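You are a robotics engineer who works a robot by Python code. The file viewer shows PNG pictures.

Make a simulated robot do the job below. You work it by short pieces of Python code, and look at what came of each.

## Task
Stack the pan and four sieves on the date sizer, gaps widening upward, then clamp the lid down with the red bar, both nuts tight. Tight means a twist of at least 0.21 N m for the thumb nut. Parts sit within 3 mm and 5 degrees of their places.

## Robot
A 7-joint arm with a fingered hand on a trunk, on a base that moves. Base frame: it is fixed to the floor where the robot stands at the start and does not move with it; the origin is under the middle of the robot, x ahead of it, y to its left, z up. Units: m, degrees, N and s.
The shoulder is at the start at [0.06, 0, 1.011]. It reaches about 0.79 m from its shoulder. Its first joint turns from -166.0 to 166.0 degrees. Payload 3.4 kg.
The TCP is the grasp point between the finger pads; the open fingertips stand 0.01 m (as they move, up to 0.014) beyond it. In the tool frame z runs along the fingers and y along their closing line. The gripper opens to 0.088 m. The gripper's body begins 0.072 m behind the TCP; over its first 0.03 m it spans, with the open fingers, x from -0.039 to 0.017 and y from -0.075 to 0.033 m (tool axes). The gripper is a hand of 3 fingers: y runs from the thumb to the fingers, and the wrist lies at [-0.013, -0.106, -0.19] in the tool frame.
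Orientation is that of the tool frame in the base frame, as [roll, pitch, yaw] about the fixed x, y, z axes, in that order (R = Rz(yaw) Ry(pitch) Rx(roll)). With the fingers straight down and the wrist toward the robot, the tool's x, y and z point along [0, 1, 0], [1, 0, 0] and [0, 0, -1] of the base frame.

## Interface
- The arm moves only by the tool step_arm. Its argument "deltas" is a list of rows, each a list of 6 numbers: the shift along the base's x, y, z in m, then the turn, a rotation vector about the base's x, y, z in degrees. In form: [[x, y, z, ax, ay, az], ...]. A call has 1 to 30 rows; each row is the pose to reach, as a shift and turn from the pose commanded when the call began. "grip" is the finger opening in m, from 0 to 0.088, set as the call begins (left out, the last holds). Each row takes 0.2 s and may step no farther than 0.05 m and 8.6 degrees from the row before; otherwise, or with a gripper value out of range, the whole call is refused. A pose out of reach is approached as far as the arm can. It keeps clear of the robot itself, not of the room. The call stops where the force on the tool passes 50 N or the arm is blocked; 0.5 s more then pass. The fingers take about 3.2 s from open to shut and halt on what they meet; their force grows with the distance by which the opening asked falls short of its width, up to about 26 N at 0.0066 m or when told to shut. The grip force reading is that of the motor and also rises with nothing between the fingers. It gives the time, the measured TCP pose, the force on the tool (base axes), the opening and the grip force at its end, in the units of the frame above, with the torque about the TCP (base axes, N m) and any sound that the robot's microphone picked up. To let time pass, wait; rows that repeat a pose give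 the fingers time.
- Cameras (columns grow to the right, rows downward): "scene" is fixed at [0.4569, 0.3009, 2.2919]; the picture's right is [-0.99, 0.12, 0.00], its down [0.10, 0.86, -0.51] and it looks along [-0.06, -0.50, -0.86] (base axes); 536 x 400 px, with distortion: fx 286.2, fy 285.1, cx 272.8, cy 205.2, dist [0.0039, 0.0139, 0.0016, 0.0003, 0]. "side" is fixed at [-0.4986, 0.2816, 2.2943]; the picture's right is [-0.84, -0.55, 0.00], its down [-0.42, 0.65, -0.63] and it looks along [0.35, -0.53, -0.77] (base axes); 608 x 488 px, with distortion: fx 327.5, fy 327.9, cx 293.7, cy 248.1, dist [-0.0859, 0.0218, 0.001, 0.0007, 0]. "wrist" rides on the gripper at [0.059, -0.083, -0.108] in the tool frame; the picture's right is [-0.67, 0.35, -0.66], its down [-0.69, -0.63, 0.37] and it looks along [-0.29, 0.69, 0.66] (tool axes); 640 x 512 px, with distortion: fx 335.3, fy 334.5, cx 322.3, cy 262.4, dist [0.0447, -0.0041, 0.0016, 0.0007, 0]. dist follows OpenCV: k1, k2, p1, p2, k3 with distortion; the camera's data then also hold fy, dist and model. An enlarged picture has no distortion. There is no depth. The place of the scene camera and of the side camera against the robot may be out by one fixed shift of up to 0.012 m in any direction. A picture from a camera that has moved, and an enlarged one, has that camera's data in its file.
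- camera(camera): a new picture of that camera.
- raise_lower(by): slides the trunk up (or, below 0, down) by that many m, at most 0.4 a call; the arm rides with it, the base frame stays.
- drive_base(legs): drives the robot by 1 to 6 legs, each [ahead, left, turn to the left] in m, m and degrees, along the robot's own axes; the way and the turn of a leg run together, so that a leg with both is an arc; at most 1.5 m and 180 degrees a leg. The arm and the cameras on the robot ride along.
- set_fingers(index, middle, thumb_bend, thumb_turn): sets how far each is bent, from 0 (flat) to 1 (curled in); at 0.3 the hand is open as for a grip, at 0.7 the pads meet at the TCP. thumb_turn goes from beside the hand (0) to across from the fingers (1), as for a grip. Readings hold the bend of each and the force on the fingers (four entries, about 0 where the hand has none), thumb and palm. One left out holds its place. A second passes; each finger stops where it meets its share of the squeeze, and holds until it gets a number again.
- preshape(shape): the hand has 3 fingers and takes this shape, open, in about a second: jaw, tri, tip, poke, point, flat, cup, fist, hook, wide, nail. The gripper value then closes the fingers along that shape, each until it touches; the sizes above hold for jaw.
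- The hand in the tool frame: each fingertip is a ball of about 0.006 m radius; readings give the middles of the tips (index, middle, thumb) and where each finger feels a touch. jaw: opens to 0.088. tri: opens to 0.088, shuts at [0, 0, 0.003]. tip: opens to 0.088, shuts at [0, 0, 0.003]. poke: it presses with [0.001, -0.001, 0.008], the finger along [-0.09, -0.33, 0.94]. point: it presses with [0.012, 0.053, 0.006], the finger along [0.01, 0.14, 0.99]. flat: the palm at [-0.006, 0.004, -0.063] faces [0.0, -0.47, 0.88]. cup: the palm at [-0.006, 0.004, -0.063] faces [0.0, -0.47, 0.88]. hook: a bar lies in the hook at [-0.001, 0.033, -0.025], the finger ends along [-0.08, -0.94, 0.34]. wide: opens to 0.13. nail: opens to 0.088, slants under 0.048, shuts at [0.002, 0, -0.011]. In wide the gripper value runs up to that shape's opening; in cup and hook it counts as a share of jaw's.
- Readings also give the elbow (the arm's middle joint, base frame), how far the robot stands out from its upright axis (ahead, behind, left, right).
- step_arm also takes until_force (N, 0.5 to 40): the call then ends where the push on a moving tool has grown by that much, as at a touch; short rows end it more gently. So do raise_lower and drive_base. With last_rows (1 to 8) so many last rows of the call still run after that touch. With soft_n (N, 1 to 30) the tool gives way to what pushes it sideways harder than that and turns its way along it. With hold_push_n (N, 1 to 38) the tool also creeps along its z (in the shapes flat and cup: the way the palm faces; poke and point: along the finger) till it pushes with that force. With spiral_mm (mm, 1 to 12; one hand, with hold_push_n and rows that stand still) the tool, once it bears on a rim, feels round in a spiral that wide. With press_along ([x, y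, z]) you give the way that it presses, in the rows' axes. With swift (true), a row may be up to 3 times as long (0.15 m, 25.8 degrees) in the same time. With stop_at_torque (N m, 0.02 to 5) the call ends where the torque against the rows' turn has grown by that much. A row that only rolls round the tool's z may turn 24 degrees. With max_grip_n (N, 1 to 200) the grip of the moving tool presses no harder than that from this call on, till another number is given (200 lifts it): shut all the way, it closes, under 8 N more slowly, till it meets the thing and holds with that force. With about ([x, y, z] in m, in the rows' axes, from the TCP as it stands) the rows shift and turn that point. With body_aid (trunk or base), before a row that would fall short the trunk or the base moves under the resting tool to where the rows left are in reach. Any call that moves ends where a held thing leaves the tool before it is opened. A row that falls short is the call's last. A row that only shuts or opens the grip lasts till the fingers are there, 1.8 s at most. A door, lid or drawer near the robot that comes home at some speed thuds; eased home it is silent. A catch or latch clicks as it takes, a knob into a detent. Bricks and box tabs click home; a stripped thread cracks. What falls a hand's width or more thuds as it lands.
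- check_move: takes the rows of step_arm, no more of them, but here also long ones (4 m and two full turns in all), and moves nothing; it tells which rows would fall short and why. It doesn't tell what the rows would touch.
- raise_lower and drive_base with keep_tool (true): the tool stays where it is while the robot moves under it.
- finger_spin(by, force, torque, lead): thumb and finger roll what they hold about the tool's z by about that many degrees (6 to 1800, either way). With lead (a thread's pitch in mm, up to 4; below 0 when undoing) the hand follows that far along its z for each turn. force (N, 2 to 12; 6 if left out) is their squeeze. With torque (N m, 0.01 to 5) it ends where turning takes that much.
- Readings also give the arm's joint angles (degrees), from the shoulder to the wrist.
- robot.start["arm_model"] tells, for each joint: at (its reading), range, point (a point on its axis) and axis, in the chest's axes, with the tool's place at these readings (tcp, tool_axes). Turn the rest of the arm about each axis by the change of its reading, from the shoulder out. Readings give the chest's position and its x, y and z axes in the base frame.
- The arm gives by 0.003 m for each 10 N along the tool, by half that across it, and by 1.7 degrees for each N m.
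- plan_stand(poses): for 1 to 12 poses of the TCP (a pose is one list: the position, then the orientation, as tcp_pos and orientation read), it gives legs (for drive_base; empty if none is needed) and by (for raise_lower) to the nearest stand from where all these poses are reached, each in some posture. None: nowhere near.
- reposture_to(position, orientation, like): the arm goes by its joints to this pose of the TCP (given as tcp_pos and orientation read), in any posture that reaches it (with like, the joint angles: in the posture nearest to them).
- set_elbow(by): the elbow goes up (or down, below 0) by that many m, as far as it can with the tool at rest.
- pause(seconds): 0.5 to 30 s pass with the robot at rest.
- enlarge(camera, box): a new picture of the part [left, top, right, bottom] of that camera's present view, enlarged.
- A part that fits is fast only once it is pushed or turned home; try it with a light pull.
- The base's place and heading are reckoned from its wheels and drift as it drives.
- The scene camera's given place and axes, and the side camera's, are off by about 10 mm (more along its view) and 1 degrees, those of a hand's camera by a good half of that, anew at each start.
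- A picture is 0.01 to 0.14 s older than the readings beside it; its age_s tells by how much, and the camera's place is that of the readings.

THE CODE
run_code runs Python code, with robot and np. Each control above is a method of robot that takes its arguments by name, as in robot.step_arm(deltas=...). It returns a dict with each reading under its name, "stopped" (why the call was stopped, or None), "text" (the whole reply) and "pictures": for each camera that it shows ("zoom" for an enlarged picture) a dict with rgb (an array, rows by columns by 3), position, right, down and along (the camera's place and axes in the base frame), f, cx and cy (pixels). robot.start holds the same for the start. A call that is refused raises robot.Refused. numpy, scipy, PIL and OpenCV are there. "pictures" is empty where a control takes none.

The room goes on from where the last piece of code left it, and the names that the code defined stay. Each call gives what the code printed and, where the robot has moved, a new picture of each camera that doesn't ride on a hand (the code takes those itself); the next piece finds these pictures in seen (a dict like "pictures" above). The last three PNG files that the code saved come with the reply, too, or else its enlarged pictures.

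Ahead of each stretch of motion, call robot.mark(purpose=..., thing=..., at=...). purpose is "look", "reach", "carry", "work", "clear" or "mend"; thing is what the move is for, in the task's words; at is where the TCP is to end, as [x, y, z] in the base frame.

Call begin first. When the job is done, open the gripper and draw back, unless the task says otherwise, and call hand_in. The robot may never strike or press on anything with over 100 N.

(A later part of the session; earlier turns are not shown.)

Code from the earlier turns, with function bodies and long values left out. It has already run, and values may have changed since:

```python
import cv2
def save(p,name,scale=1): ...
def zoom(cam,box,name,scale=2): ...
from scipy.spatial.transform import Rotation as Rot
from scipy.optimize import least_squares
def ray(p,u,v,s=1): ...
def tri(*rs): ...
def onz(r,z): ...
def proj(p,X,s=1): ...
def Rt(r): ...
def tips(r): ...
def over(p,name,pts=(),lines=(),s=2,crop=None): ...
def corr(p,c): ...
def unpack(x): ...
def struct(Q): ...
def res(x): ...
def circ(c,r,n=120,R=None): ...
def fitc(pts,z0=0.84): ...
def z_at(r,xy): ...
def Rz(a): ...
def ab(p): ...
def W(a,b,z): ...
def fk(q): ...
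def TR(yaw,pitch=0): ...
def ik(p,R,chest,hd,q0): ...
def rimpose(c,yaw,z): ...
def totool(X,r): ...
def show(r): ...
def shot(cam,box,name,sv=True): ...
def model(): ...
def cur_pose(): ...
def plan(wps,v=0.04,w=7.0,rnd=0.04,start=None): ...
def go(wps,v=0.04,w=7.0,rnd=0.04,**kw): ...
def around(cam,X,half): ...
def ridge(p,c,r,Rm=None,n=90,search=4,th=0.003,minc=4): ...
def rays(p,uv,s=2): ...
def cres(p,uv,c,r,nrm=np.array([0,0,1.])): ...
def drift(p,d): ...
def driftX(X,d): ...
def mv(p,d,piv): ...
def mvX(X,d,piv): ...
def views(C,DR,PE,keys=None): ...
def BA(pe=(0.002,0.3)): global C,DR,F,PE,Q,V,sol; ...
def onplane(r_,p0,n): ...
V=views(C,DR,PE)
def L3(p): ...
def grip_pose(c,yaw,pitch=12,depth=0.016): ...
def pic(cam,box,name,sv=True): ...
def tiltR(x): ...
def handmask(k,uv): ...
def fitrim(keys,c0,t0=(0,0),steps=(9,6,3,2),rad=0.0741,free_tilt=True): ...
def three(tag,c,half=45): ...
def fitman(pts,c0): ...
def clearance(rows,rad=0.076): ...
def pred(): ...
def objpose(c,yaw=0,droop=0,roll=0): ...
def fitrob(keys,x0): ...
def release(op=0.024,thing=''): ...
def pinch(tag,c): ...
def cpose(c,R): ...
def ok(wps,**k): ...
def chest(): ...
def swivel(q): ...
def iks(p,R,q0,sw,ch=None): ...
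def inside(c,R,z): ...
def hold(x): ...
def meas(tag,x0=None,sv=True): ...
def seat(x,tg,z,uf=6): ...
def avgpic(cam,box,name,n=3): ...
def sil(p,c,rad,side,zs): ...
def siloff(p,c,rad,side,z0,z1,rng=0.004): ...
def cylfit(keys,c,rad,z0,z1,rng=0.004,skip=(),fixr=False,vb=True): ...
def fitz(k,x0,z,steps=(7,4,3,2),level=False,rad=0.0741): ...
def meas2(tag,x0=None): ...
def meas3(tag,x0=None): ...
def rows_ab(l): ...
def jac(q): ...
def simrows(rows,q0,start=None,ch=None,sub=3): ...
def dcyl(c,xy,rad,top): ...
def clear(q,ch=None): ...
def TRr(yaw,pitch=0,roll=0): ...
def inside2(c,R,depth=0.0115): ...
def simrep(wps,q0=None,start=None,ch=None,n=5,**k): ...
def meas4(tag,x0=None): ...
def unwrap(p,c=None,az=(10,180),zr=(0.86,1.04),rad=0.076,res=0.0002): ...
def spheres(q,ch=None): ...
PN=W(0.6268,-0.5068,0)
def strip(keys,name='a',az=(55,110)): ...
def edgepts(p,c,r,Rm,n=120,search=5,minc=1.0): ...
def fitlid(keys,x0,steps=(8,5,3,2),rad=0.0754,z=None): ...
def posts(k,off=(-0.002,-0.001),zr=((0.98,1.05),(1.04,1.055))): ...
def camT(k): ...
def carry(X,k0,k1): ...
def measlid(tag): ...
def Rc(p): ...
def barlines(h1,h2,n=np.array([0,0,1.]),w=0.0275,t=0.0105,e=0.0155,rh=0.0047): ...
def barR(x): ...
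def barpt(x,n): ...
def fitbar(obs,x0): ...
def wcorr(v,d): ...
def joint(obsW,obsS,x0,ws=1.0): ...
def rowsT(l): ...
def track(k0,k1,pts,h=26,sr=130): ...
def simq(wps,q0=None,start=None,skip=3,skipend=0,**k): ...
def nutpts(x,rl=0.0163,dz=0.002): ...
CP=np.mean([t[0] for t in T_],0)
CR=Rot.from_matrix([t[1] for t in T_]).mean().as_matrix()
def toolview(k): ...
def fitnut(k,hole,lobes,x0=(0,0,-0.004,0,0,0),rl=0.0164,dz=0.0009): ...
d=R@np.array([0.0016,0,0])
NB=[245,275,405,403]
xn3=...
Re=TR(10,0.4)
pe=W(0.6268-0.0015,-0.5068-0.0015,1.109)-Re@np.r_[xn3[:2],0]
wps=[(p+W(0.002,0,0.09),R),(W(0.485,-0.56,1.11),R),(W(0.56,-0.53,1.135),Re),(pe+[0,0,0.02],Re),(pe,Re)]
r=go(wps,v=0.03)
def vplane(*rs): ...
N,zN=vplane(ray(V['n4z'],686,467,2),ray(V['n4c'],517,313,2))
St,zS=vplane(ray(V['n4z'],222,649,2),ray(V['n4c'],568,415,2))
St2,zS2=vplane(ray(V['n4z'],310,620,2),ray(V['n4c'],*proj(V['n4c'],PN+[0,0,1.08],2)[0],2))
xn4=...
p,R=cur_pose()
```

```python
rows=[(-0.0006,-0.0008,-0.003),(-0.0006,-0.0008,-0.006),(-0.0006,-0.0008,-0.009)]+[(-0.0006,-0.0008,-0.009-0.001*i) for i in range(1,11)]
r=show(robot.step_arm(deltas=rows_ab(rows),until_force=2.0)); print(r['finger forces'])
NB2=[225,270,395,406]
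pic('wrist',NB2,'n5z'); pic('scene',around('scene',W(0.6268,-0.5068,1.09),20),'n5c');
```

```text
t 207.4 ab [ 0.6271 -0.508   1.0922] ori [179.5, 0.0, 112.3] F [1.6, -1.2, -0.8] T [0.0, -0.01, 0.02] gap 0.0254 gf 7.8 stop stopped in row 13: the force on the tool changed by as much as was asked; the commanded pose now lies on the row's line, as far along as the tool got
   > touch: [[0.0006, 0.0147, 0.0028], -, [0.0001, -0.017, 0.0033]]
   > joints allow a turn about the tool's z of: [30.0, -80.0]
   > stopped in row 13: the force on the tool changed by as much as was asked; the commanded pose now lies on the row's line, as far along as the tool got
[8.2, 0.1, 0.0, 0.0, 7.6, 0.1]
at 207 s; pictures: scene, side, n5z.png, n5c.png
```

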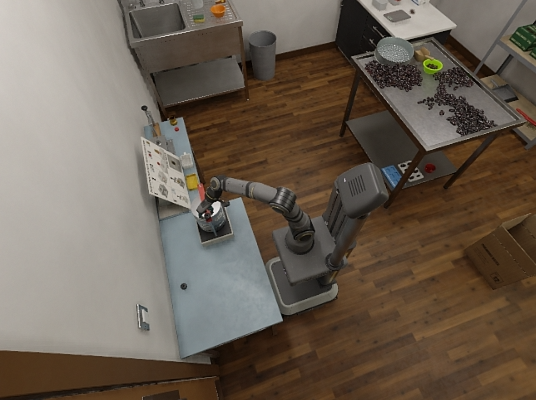

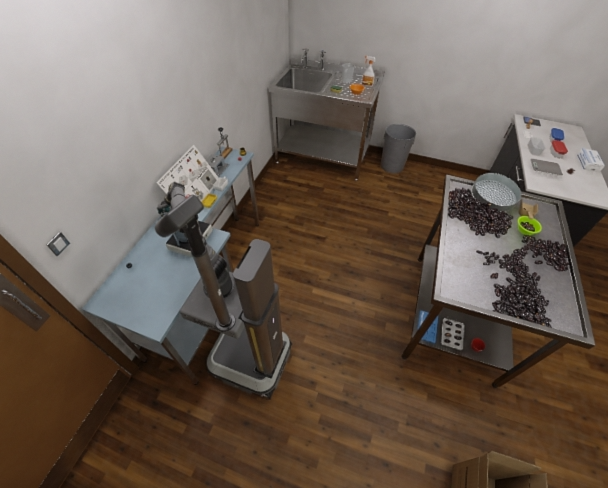

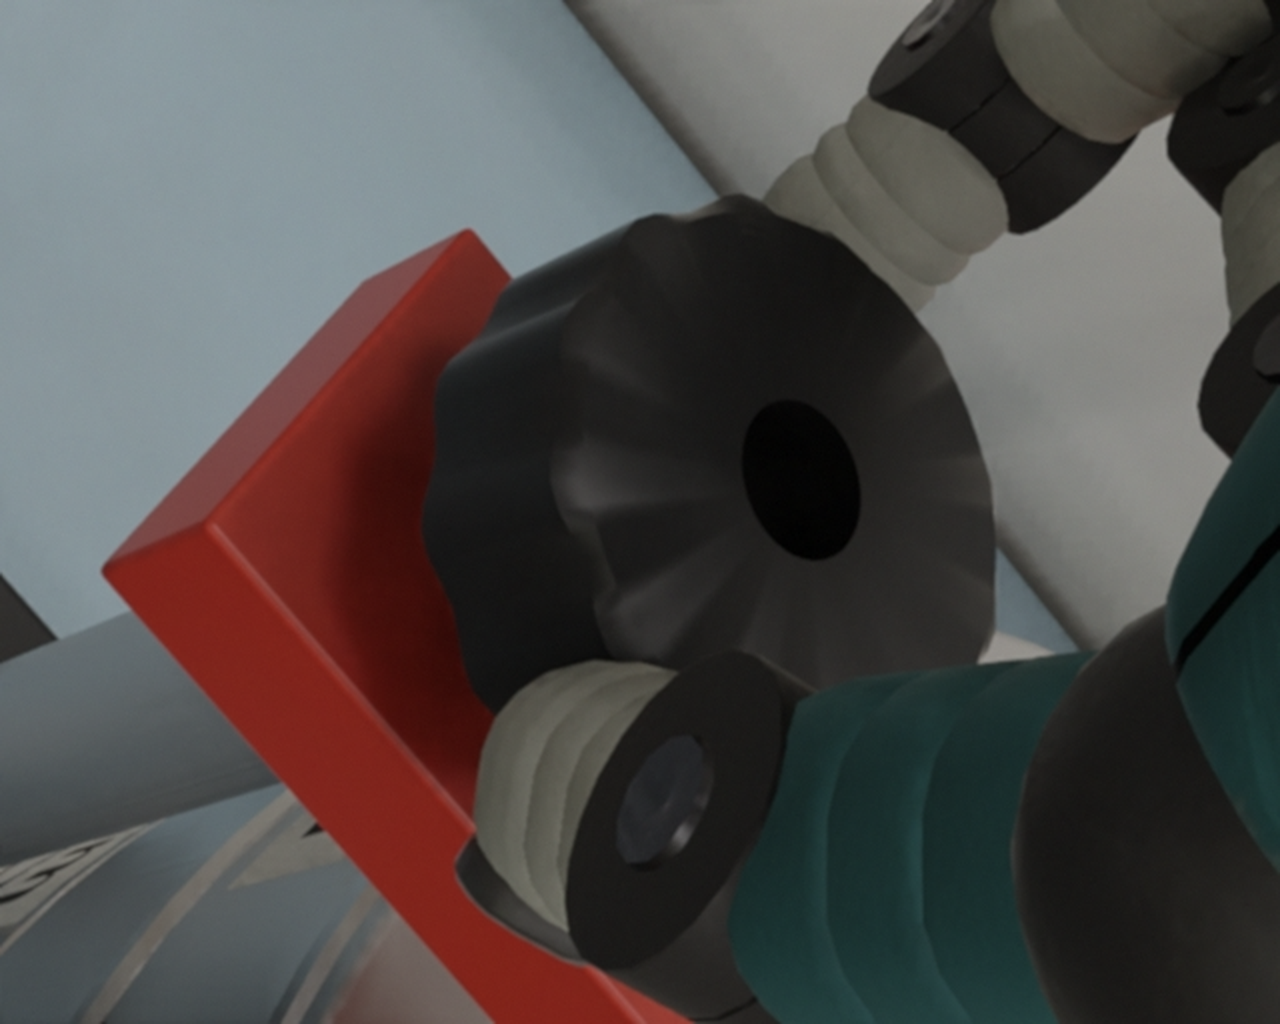

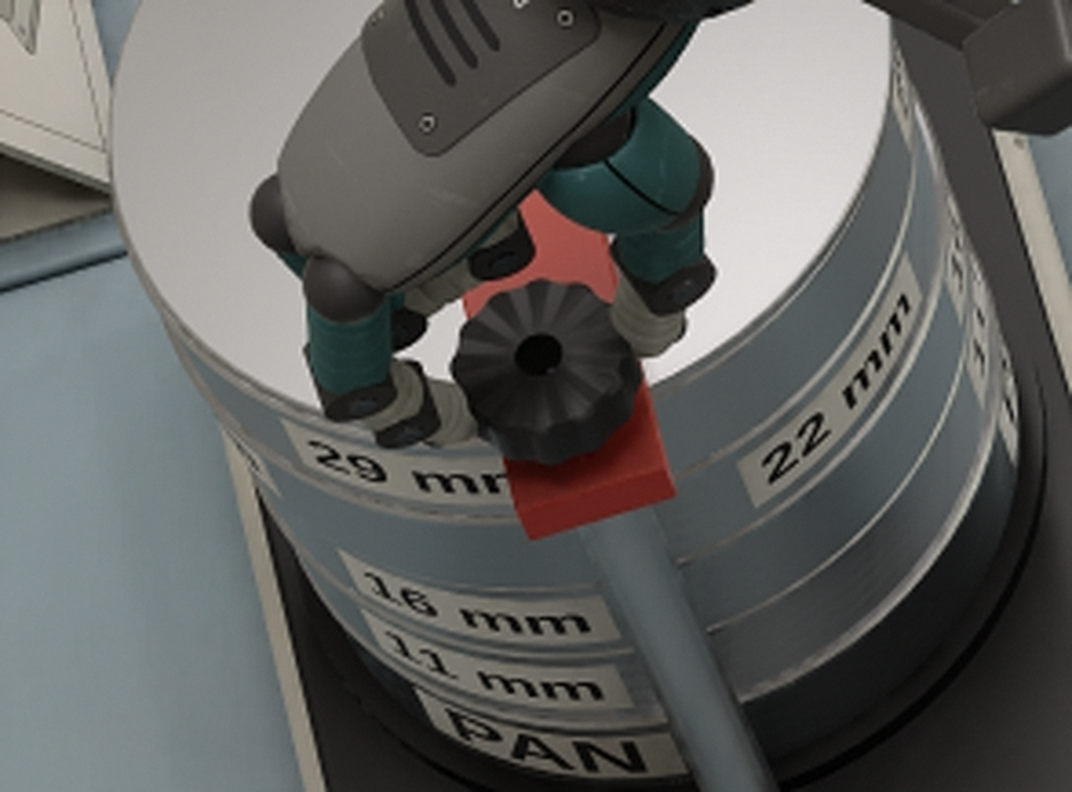

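```python
def holecen(k,guess,rad=40):
    g=np.asarray(V[k]['rgb']).astype(float).mean(2); g=cv2.resize(g,None,fx=2,fy=2,interpolation=cv2.INTER_CUBIC); u,v=int(guess[0]),int(guess[1])
    w=g[v-rad:v+rad,u-rad:u+rad]; b=cv2.GaussianBlur(w,(0,0),9); iy,ix=np.unravel_index(np.argmin(b),b.shape)
    yy,xx=np.mgrid[:2*rad,:2*rad]; rr=np.hypot(xx-ix,yy-iy); th=(np.median(w[rr<10])+np.percentile(w[(rr>27)&(rr<34)],25))/2
    m=(w<th)&(rr<29); return xx[m].mean()+u-rad,yy[m].mean()+v-rad
def nutz(tag,P_,zg,sv=True):
    k=tag+'c'; pic('scene',around('scene',P_+[0,0,1.09],20),k,sv); uv=holecen(k,proj(V[k],P_+[0,0,zg],2)[0]); o,d=ray(V[k],*uv,2)
    t=((P_-o)[:2]@d[:2])/(d[:2]@d[:2]); X=o+d*t; print('hole px',np.round(uv,1),'nut top z',round(X[2],4),'side off mm',(ab(X-P_)[0]*1000).round(1)); return X[2]
nutz('n5',PN,1.096,False)
p,R=cur_pose(); robot.mark(purpose='work',thing='thumb nut',at=L3(p-[0,0,0.007]))
r=show(robot.finger_spin(by=360,force=6,torque=0.27,lead=1.25)); print(r['finger forces'],r['fingertips'])
nutz('n6',PN,1.095); pic('wrist',NB2,'n6z');
```

```text
hole px [537.7 354.9] nut top z 1.0945 side off mm 0.1
t 229.9 ab [ 0.6266 -0.5081  1.0907] ori [179.5, 0.0, 112.3] F [0.6, 0.1, -0.8] T [-0.01, 0.03, 0.01] gap 0.0301 gf 0.1 stop None
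   > fingers rolled: 362.0
   > strokes: 11
[0.1, 0.0, 0.0, 0.0, 0.0, 0.1] [[0.0058, 0.0222, 0.0044], [-0.0072, -0.0027, -0.0426], [-0.006, -0.0246, 0.0028]]
hole px [540.1 359.2] nut top z 1.0928 side off mm 0.1
at 230 s; pictures: scene, side, n6c.png, n6z.png
```

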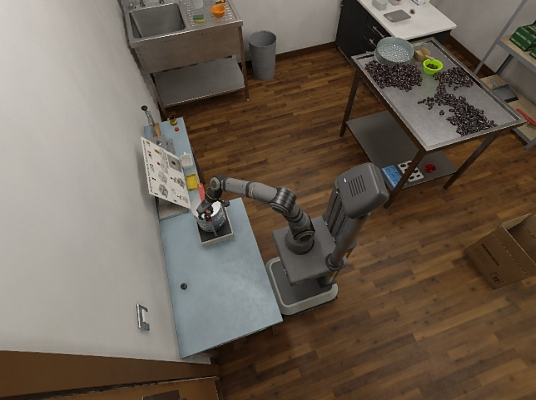

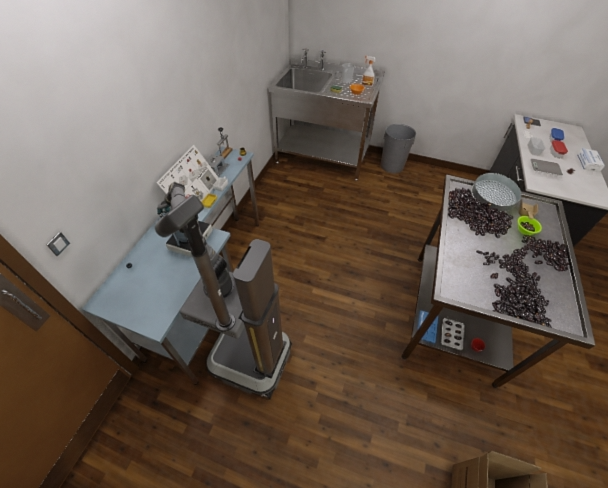

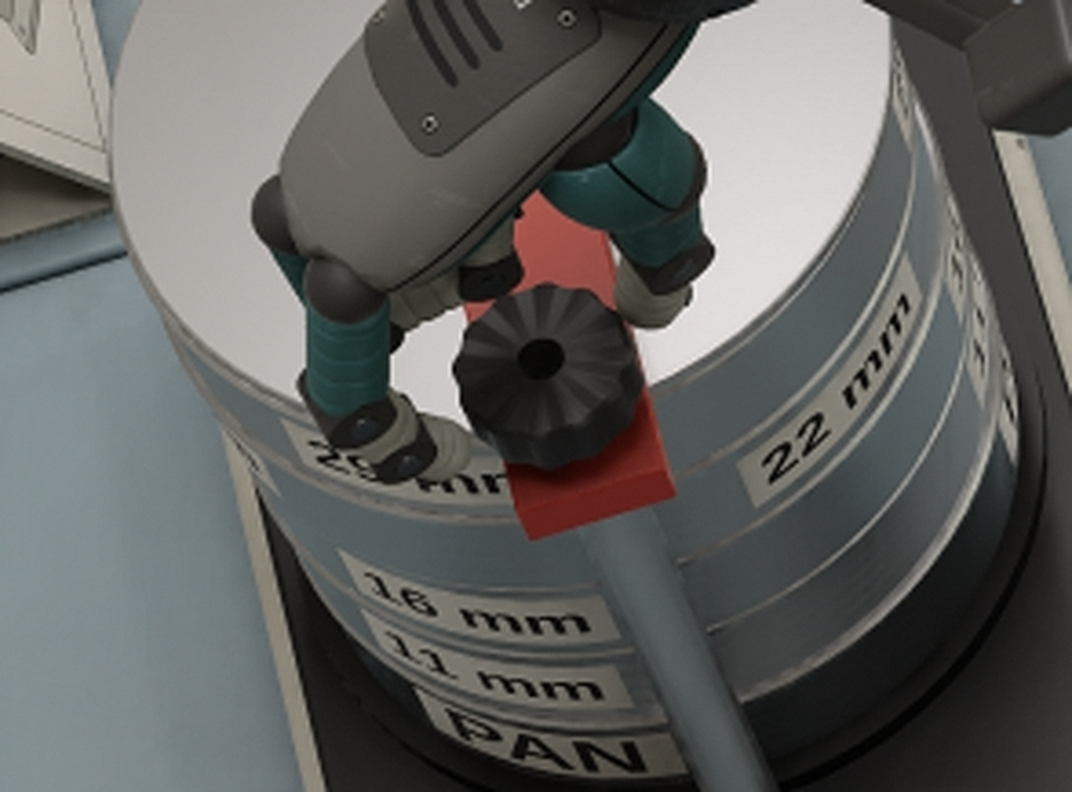

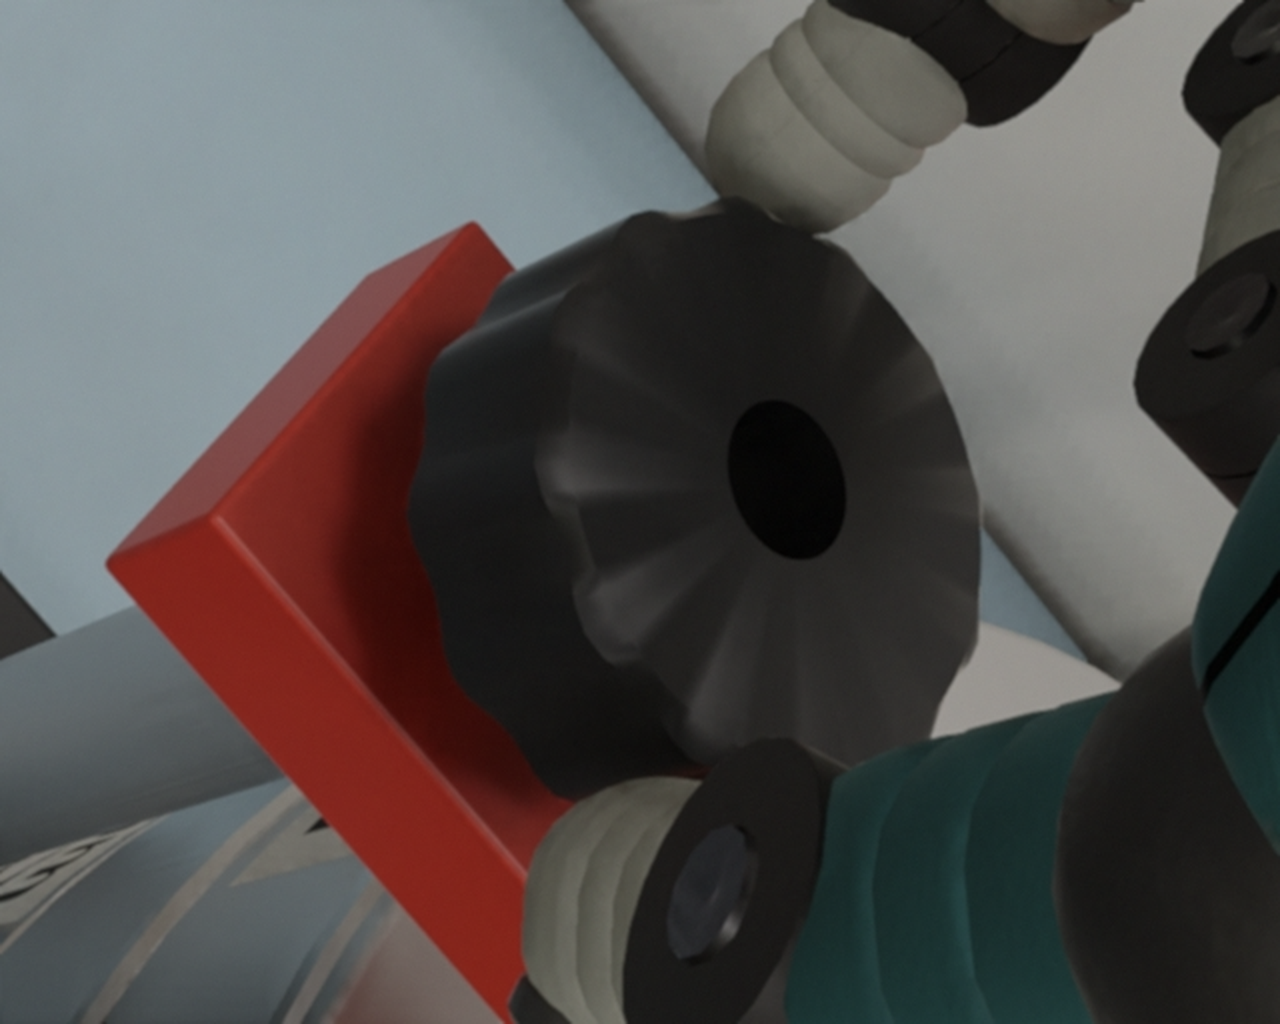

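```python
r=show(robot.finger_spin(by=1800,force=6,torque=0.27,lead=1.5)); print(r['finger forces'],r['fingertips'])
nutz('n7',PN,1.09); pic('wrist',NB2,'n7z');
```

```text
t 303.1 ab [ 0.6212 -0.5203  1.0904] ori [179.4, 0.5, 101.5] F [-0.1, -0.2, 0.1] T [0.02, 0.03, 0.03] gap 0.0575 gf 0.1 stop None
   > mean force: [-0.63, -1.58, -0.44]
   > fingers rolled: 917.0
   > strokes: 24
[0.0, 0.0, 0.0, 0.0, 0.0, 0.0] [[0.0, 0.0331, 0.0032], [-0.007, -0.0032, -0.0389], [0.0003, -0.0343, 0.0027]]
hole px [542.8 362. ] nut top z 1.0915 side off mm -0.1
at 303 s; pictures: scene, side, n7c.png, n7z.png
```

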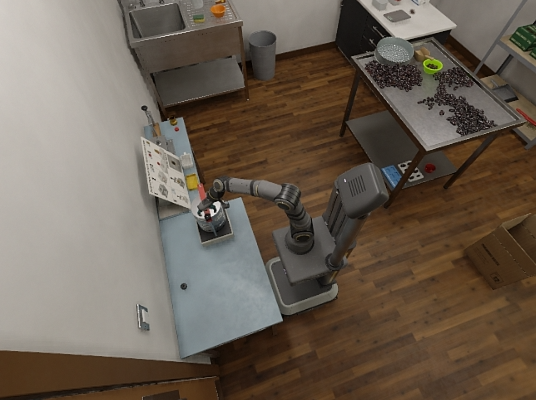

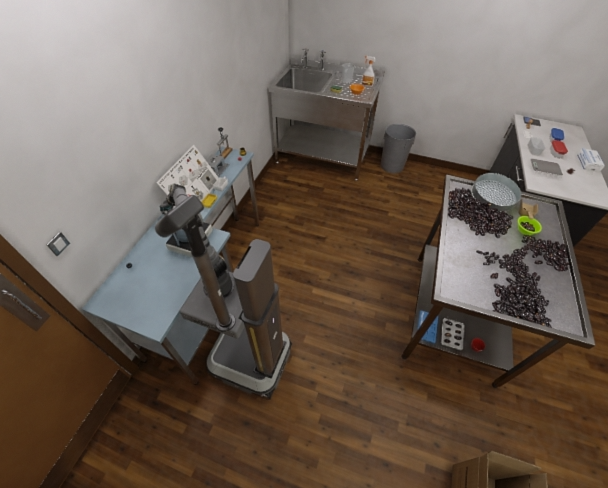

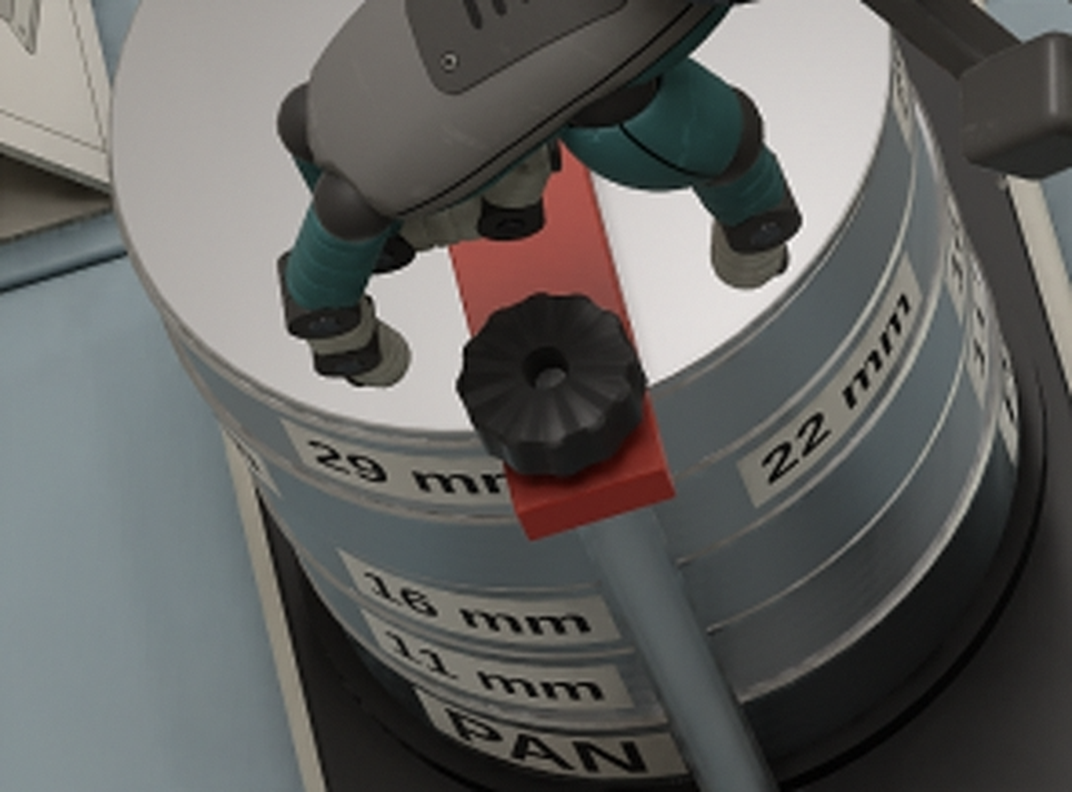

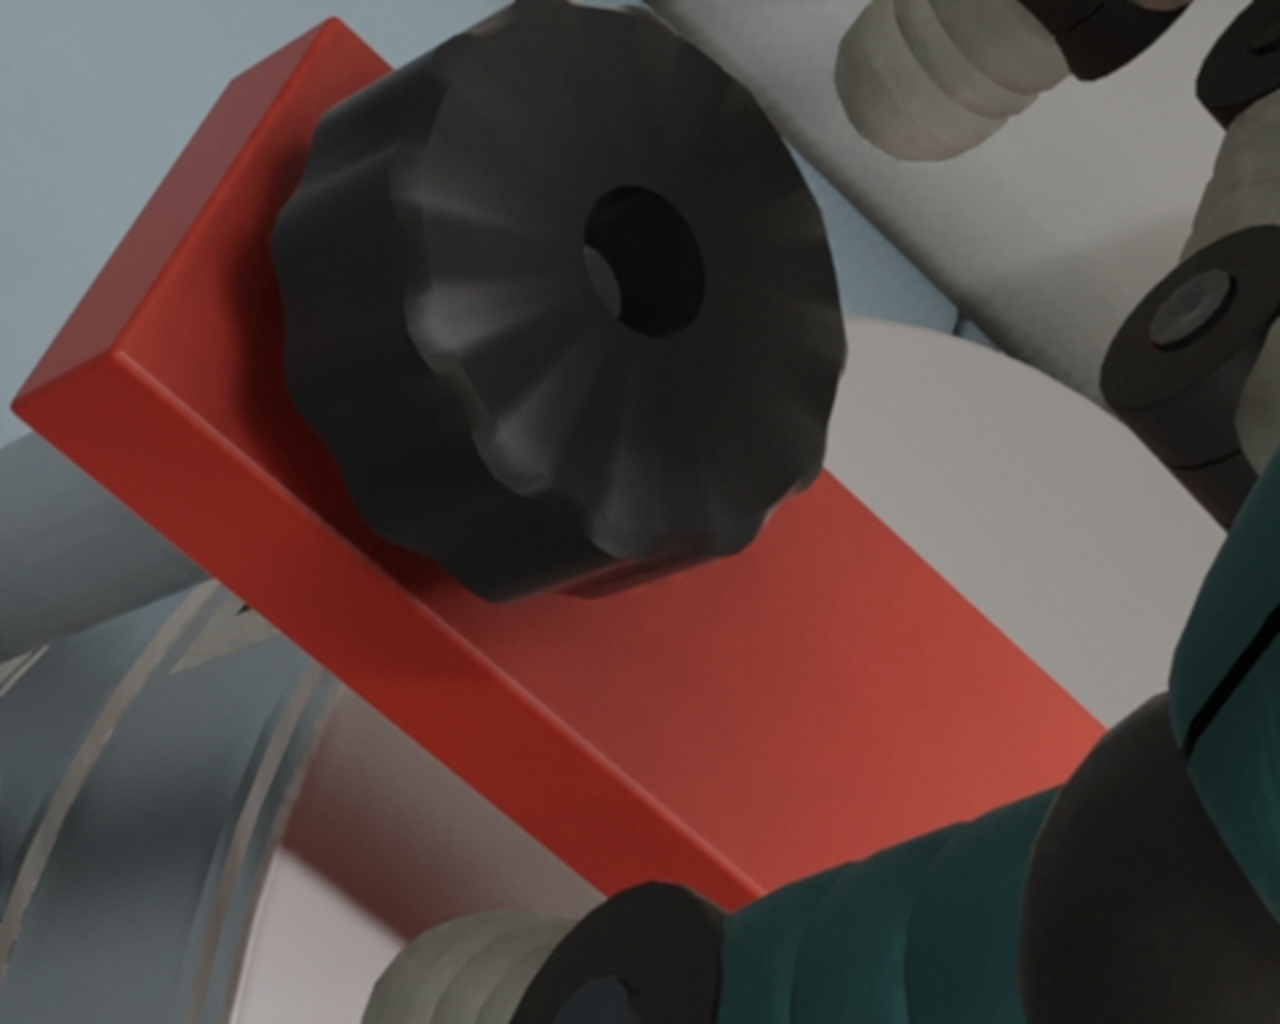

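```python
print(r['text'])
def zpix(k,uv,P_):
    o,d=ray(V[k],*uv,2); t=((P_-o)[:2]@d[:2])/(d[:2]@d[:2]); return round((o+d*t)[2],4)
print(zpix('n7c',(546,368),PN),zpix('n7c',(550.5,380),PN))
xn7=fitnut('n7z',(644,261),{3:(820,207),4:(846,348),5:(820,474),6:(735,553),7:(608,552),8:(490,465),9:(410,325),10:(393,170),11:(440,50)},x0=(0.012,0.003,0,0,0,0))
v=toolview('n7z')
def ff(x):
    Rm=Rot.from_rotvec(x[3:]).as_matrix()@np.array([[0,1,0],[1,0,0],[0,0,-1.]]); T=lambda q:x[:3]+Rm@np.array(q)
    r_=[proj(v,T(q),2)[0]-uv for q,uv in [((0.0138,0.0164,0),(333,15)),((-0.0138,0.0164,0),(116,350)),((-0.0138,0.0164,-0.0116),(10,407)),((0.0138,0.0164,-0.0116),(231,80))]]
    out=list(np.ravel(r_))
    for q,uv in [((-0.0138,0,0),(760,895)),((-0.0138,0,-0.0116),(607,900)),((0.0138,0,0),(1106,729))]:
        A,B=proj(v,np.array([T(q),T(np.array(q)+[0,-0.05,0])]),2); e=(B-A)/np.linalg.norm(B-A); w=np.array(uv)-A; out.append(e[0]*w[1]-e[1]*w[0])
    return np.array(out)
s=least_squares(ff,[0.012,0.003,0.018,0,0,0],x_scale=[.01]*3+[.1]*3); print('bar hole top in tool',s.x[:3].round(4),np.degrees(s.x[3:]).round(1),s.fun.round(1))
n=Rot.from_rotvec(s.x[3:]).as_matrix()@[0,0,-1]
for h in (0.016,0.017,0.018,0.019,0.02): print(h,proj(v,s.x[:3]+n*h,2).round())
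```

```text
t: 303.1
tcp_pos: [0.7196, -0.3726, 1.0904]
orientation: [179.4, 0.5, 101.5]
ft_force: [-0.1, -0.2, 0.1]
mean force: [-0.63, -1.58, -0.44]
torque: [0.02, 0.03, 0.03]
finger_gap: 0.0575
gripper_force: 0.1
shape: tip
bend: [0.44, 0.93, 0.43, 1.0]
finger forces: [0.0, 0.0, 0.0, 0.0, 0.0, 0.0]
fingertips: [[0.0, 0.0331, 0.0032], [-0.007, -0.0032, -0.0389], [0.0003, -0.0343, 0.0027]]
joint angles: [14.4, 8.8, -27.2, 104.0, 39.7, 43.9, -62.6]
elbow: [0.3579, -0.2567, 1.3613]
trunk travel left (down, up): [-0.584, 0.006]
robot x, y, heading: [0.2257, -0.2527, 12.8]
stands out: [0.501, 0.269, 0.262, 0.288]
chest position: [0.2275, -0.2512, 1.1117]
chest axes: [[0.9756, 0.2195, 0.0004], [-0.2195, 0.9756, -0.0002], [-0.0004, 0.0001, 1.0]]
fingers rolled: 917.0
strokes: 24
1.0891 1.0845
nut top in tool [0.0109 0.0053 0.0024] tilt xy [-0.2  0. ] phase 36.1 rms 2.9
bar hole top in tool [0.0124 0.0033 0.0191] [ 1.3  0.5 -1.2] [ 1.8 -0.6 -0.9  0.  -1.5  0.9  0.2  0.5  1.2  1.4 -1.6]
0.016 [[608. 269.]]
0.017 [[620. 264.]]
0.018 [[631. 258.]]
0.019 [[643. 253.]]
0.02 [[655. 247.]]
at 303 s; pictures: none, as the robot has not moved
```

```python
p,R=cur_pose(); nw=p+R@xn7[:3]; print(ab(nw))
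R1=TR(30,0.5); pt=nw-R1@np.array([-0.0012,-0.0015,-0.0035])
robot.mark(purpose='mend',thing='thumb nut',at=L3(pt))
wps=[(pt+[0,0,0.02],R1)]; simq(wps)
r=go(wps); print(r['joint angles'])
r=show(robot.preshape(shape='tri')); print(r['fingertips'])
pic('wrist',NB2,'n8z'); pic('scene',around('scene',W(0.6275,-0.6037,1.06),33),'n8c');
```

```text
[ 0.6267 -0.5095  1.088 ]
  rows 7 end [ 22.  19. -24.  89.  47.  69. -90.] sw -8 margin [142.  93. 120.  43. 117.  46.  82.] maxstep 6 {'postN': (0.015, 'tip', 2), 'bar': (0.015, 'tip', 2)}
t 305.1 ab [ 0.6278 -0.5085  1.1049] ori [179.7, -0.1, 132.6] F [0.5, 0.4, 0.7] T [0.02, 0.01, -0.01] gap 0.0575 gf 0.0 stop None
   > joints allow a turn about the tool's z of: [190.0, -60.0]
[22.8, 19.2, -23.2, 88.3, 46.8, 69.5, -89.5]
t 306.0 ab [ 0.6279 -0.5086  1.1049] ori [179.6, 0.1, 132.6] F [-0.1, 0.0, 0.2] T [0.02, -0.01, -0.01] gap 0.0794 gf 0.0 stop None
[[0.0065, 0.0496, 0.0011], [-0.0071, 0.0439, 0.0032], [0.0004, -0.0501, 0.0002]]
at 306 s; pictures: scene, side, n8z.png, n8c.png
```

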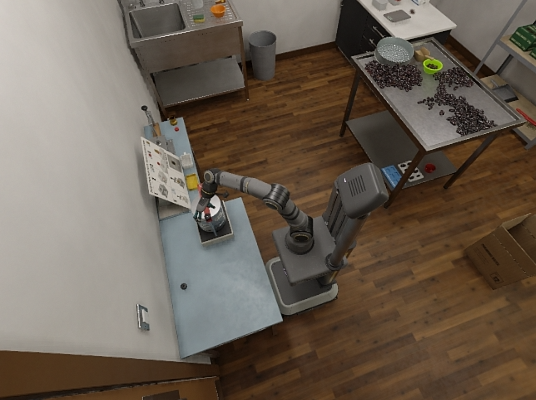

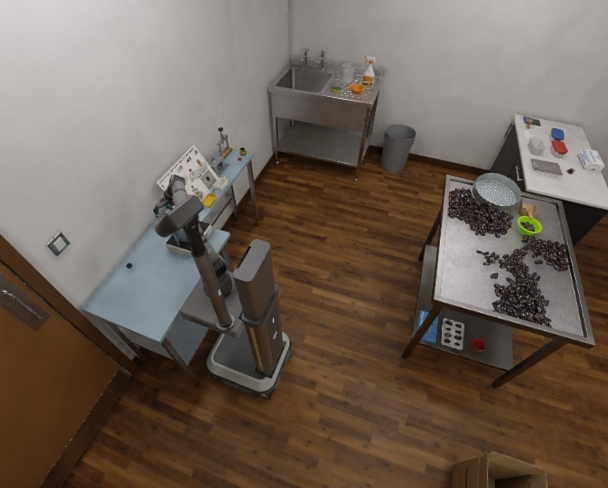

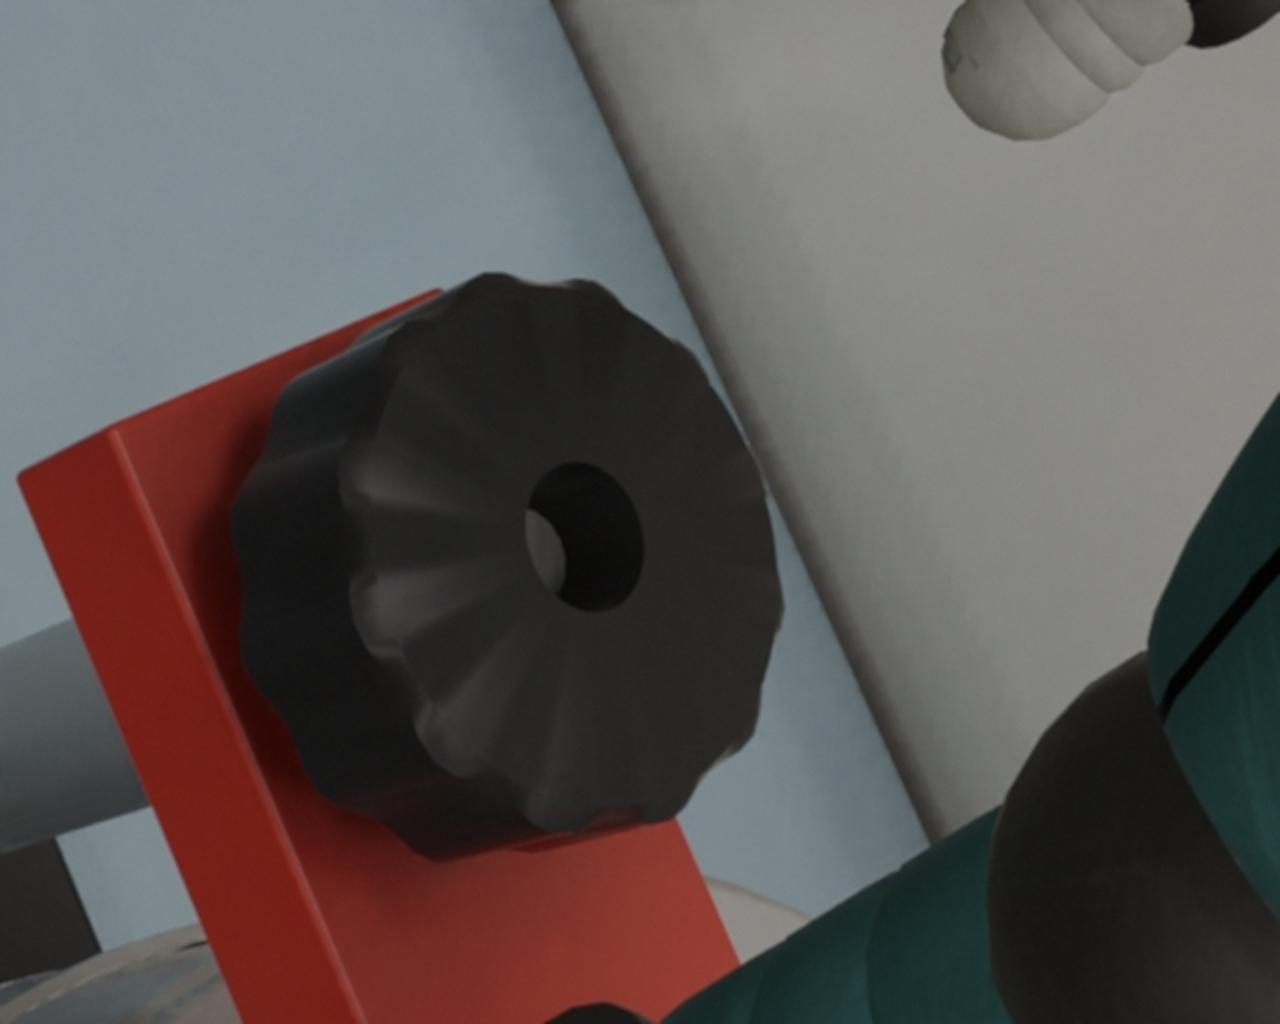

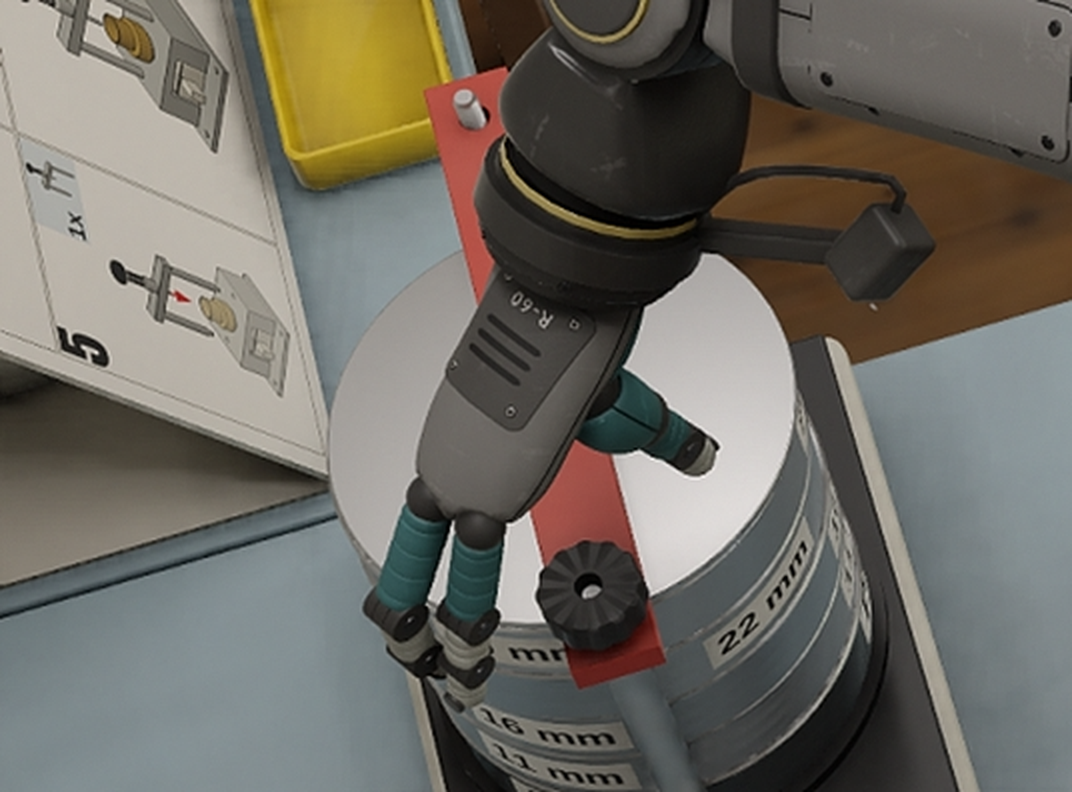

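```python
xn8=fitnut('n8z',(584,536),{0:(592,282),1:(690,347),2:(762,468),3:(783,606),4:(752,740),5:(672,819),6:(548,828),7:(430,748),8:(353,615),9:(343,462),10:(390,338),11:(485,273)},x0=(0,0,0.016,0,0,0))
p,R=cur_pose(); d=R@(xn8[:3]-[-0.0012,-0.0015,-0.003]); print(ab(d))
assert np.linalg.norm(d[:2])<0.004 and -0.023<d[2]<-0.016
robot.mark(purpose='reach',thing='thumb nut',at=L3(p+d))
r=show(robot.step_arm(deltas=[list(d*t)+[0,0,0] for t in(0.3,0.6,0.85,1,1)],grip=0.0,max_grip_n=20)); print(r['finger forces'],r['fingertips'])
pic('wrist',NB2,'n9z'); pic('scene',around('scene',PN+[0,0,1.09],20),'n9c');
```

```text
nut top in tool [ 0.0003 -0.0021  0.0149] tilt xy [ 0.7 -0.4] phase 66.9 rms 3.2
[-0.0012  0.001  -0.018 ]
t 307.8 ab [ 0.6262 -0.5081  1.0854] ori [179.6, 0.0, 132.6] F [-0.8, 0.2, 0.3] T [-0.01, 0.01, 0.01] gap 0.0413 gf 0.0 stop None
   > joints allow a turn about the tool's z of: [50.0, -70.0]
[0.1, 0.0, 0.1, 0.1, 0.1, 0.1] [[0.0064, 0.0231, 0.0031], [-0.0073, 0.0273, 0.0032], [0.0005, -0.0285, 0.0011]]
at 308 s; pictures: scene, side, n9z.png, n9c.png
```

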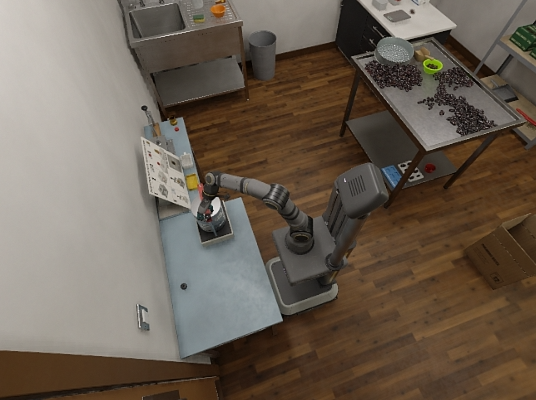

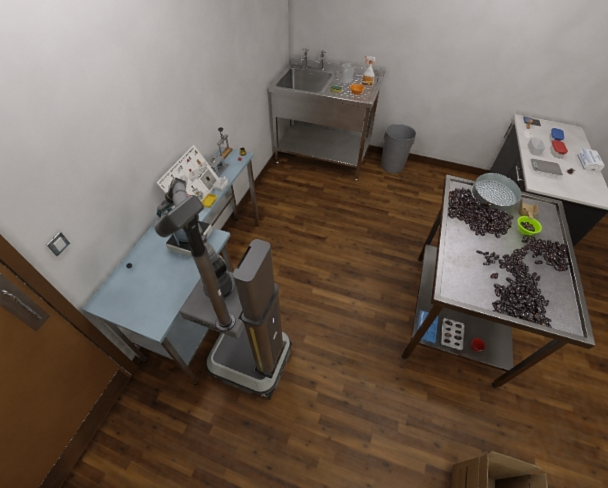

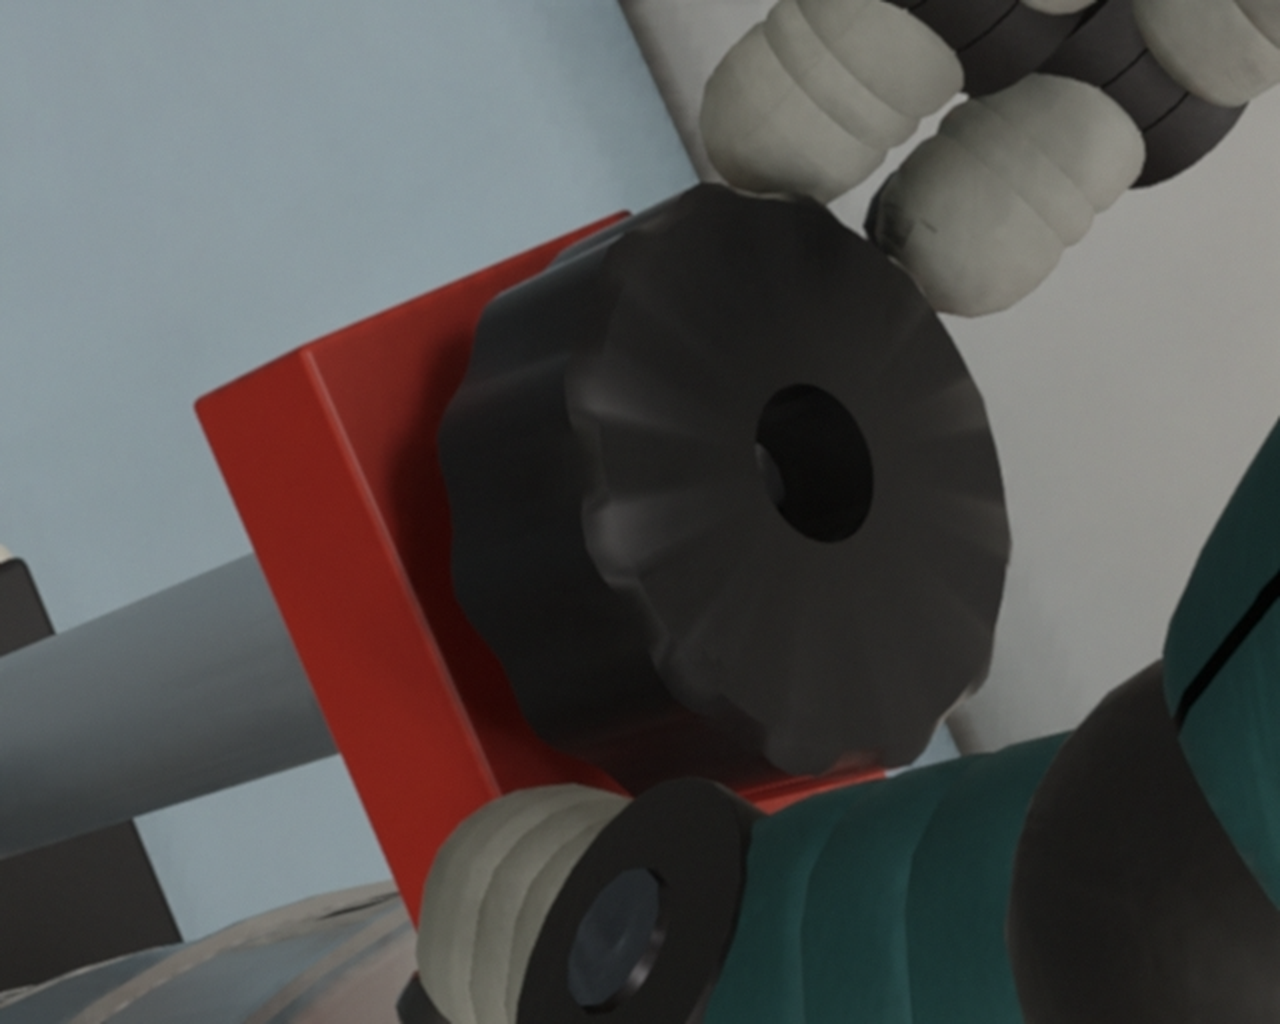

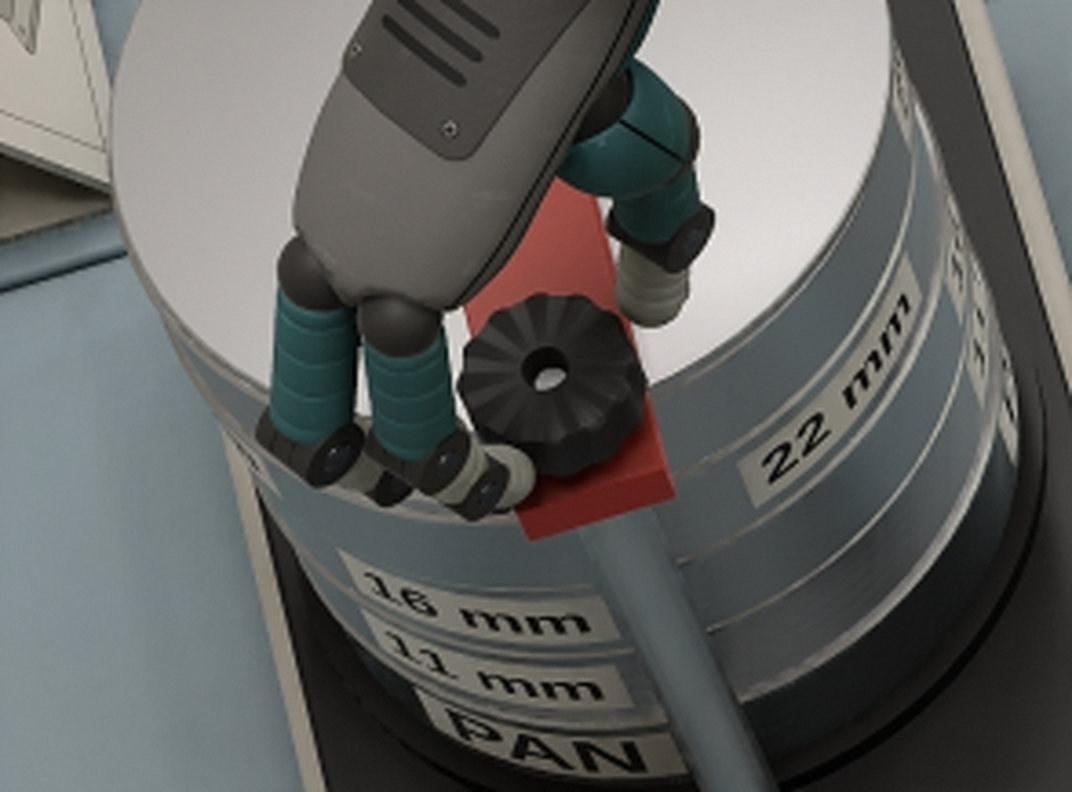

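```python
r=show(robot.pause(seconds=0.5)); print(r['finger forces'],r['fingertips'])
pic('wrist',NB2,'n10z'); pic('scene',around('scene',PN+[0,0,1.09],20),'n10c');
```

```text
t 308.8 ab [ 0.6262 -0.508   1.0853] ori [179.6, 0.0, 132.6] F [-0.4, -0.2, 0.0] T [0.01, -0.03, 0.05] gap 0.0256 gf 14.0 stop None
   > mean force: [0.24, 0.43, 0.65]
   > touch: [[0.006, 0.0154, 0.003], [-0.0054, 0.0151, 0.0031], [-0.0004, -0.0159, 0.002]]
[5.8, 6.5, 0.0, 0.0, 11.9, 0.0] [[0.0068, 0.0183, 0.0027], [-0.0079, 0.0182, 0.0035], [0.0007, -0.0196, 0.0017]]
at 309 s; pictures: scene, side, n10z.png, n10c.png
```

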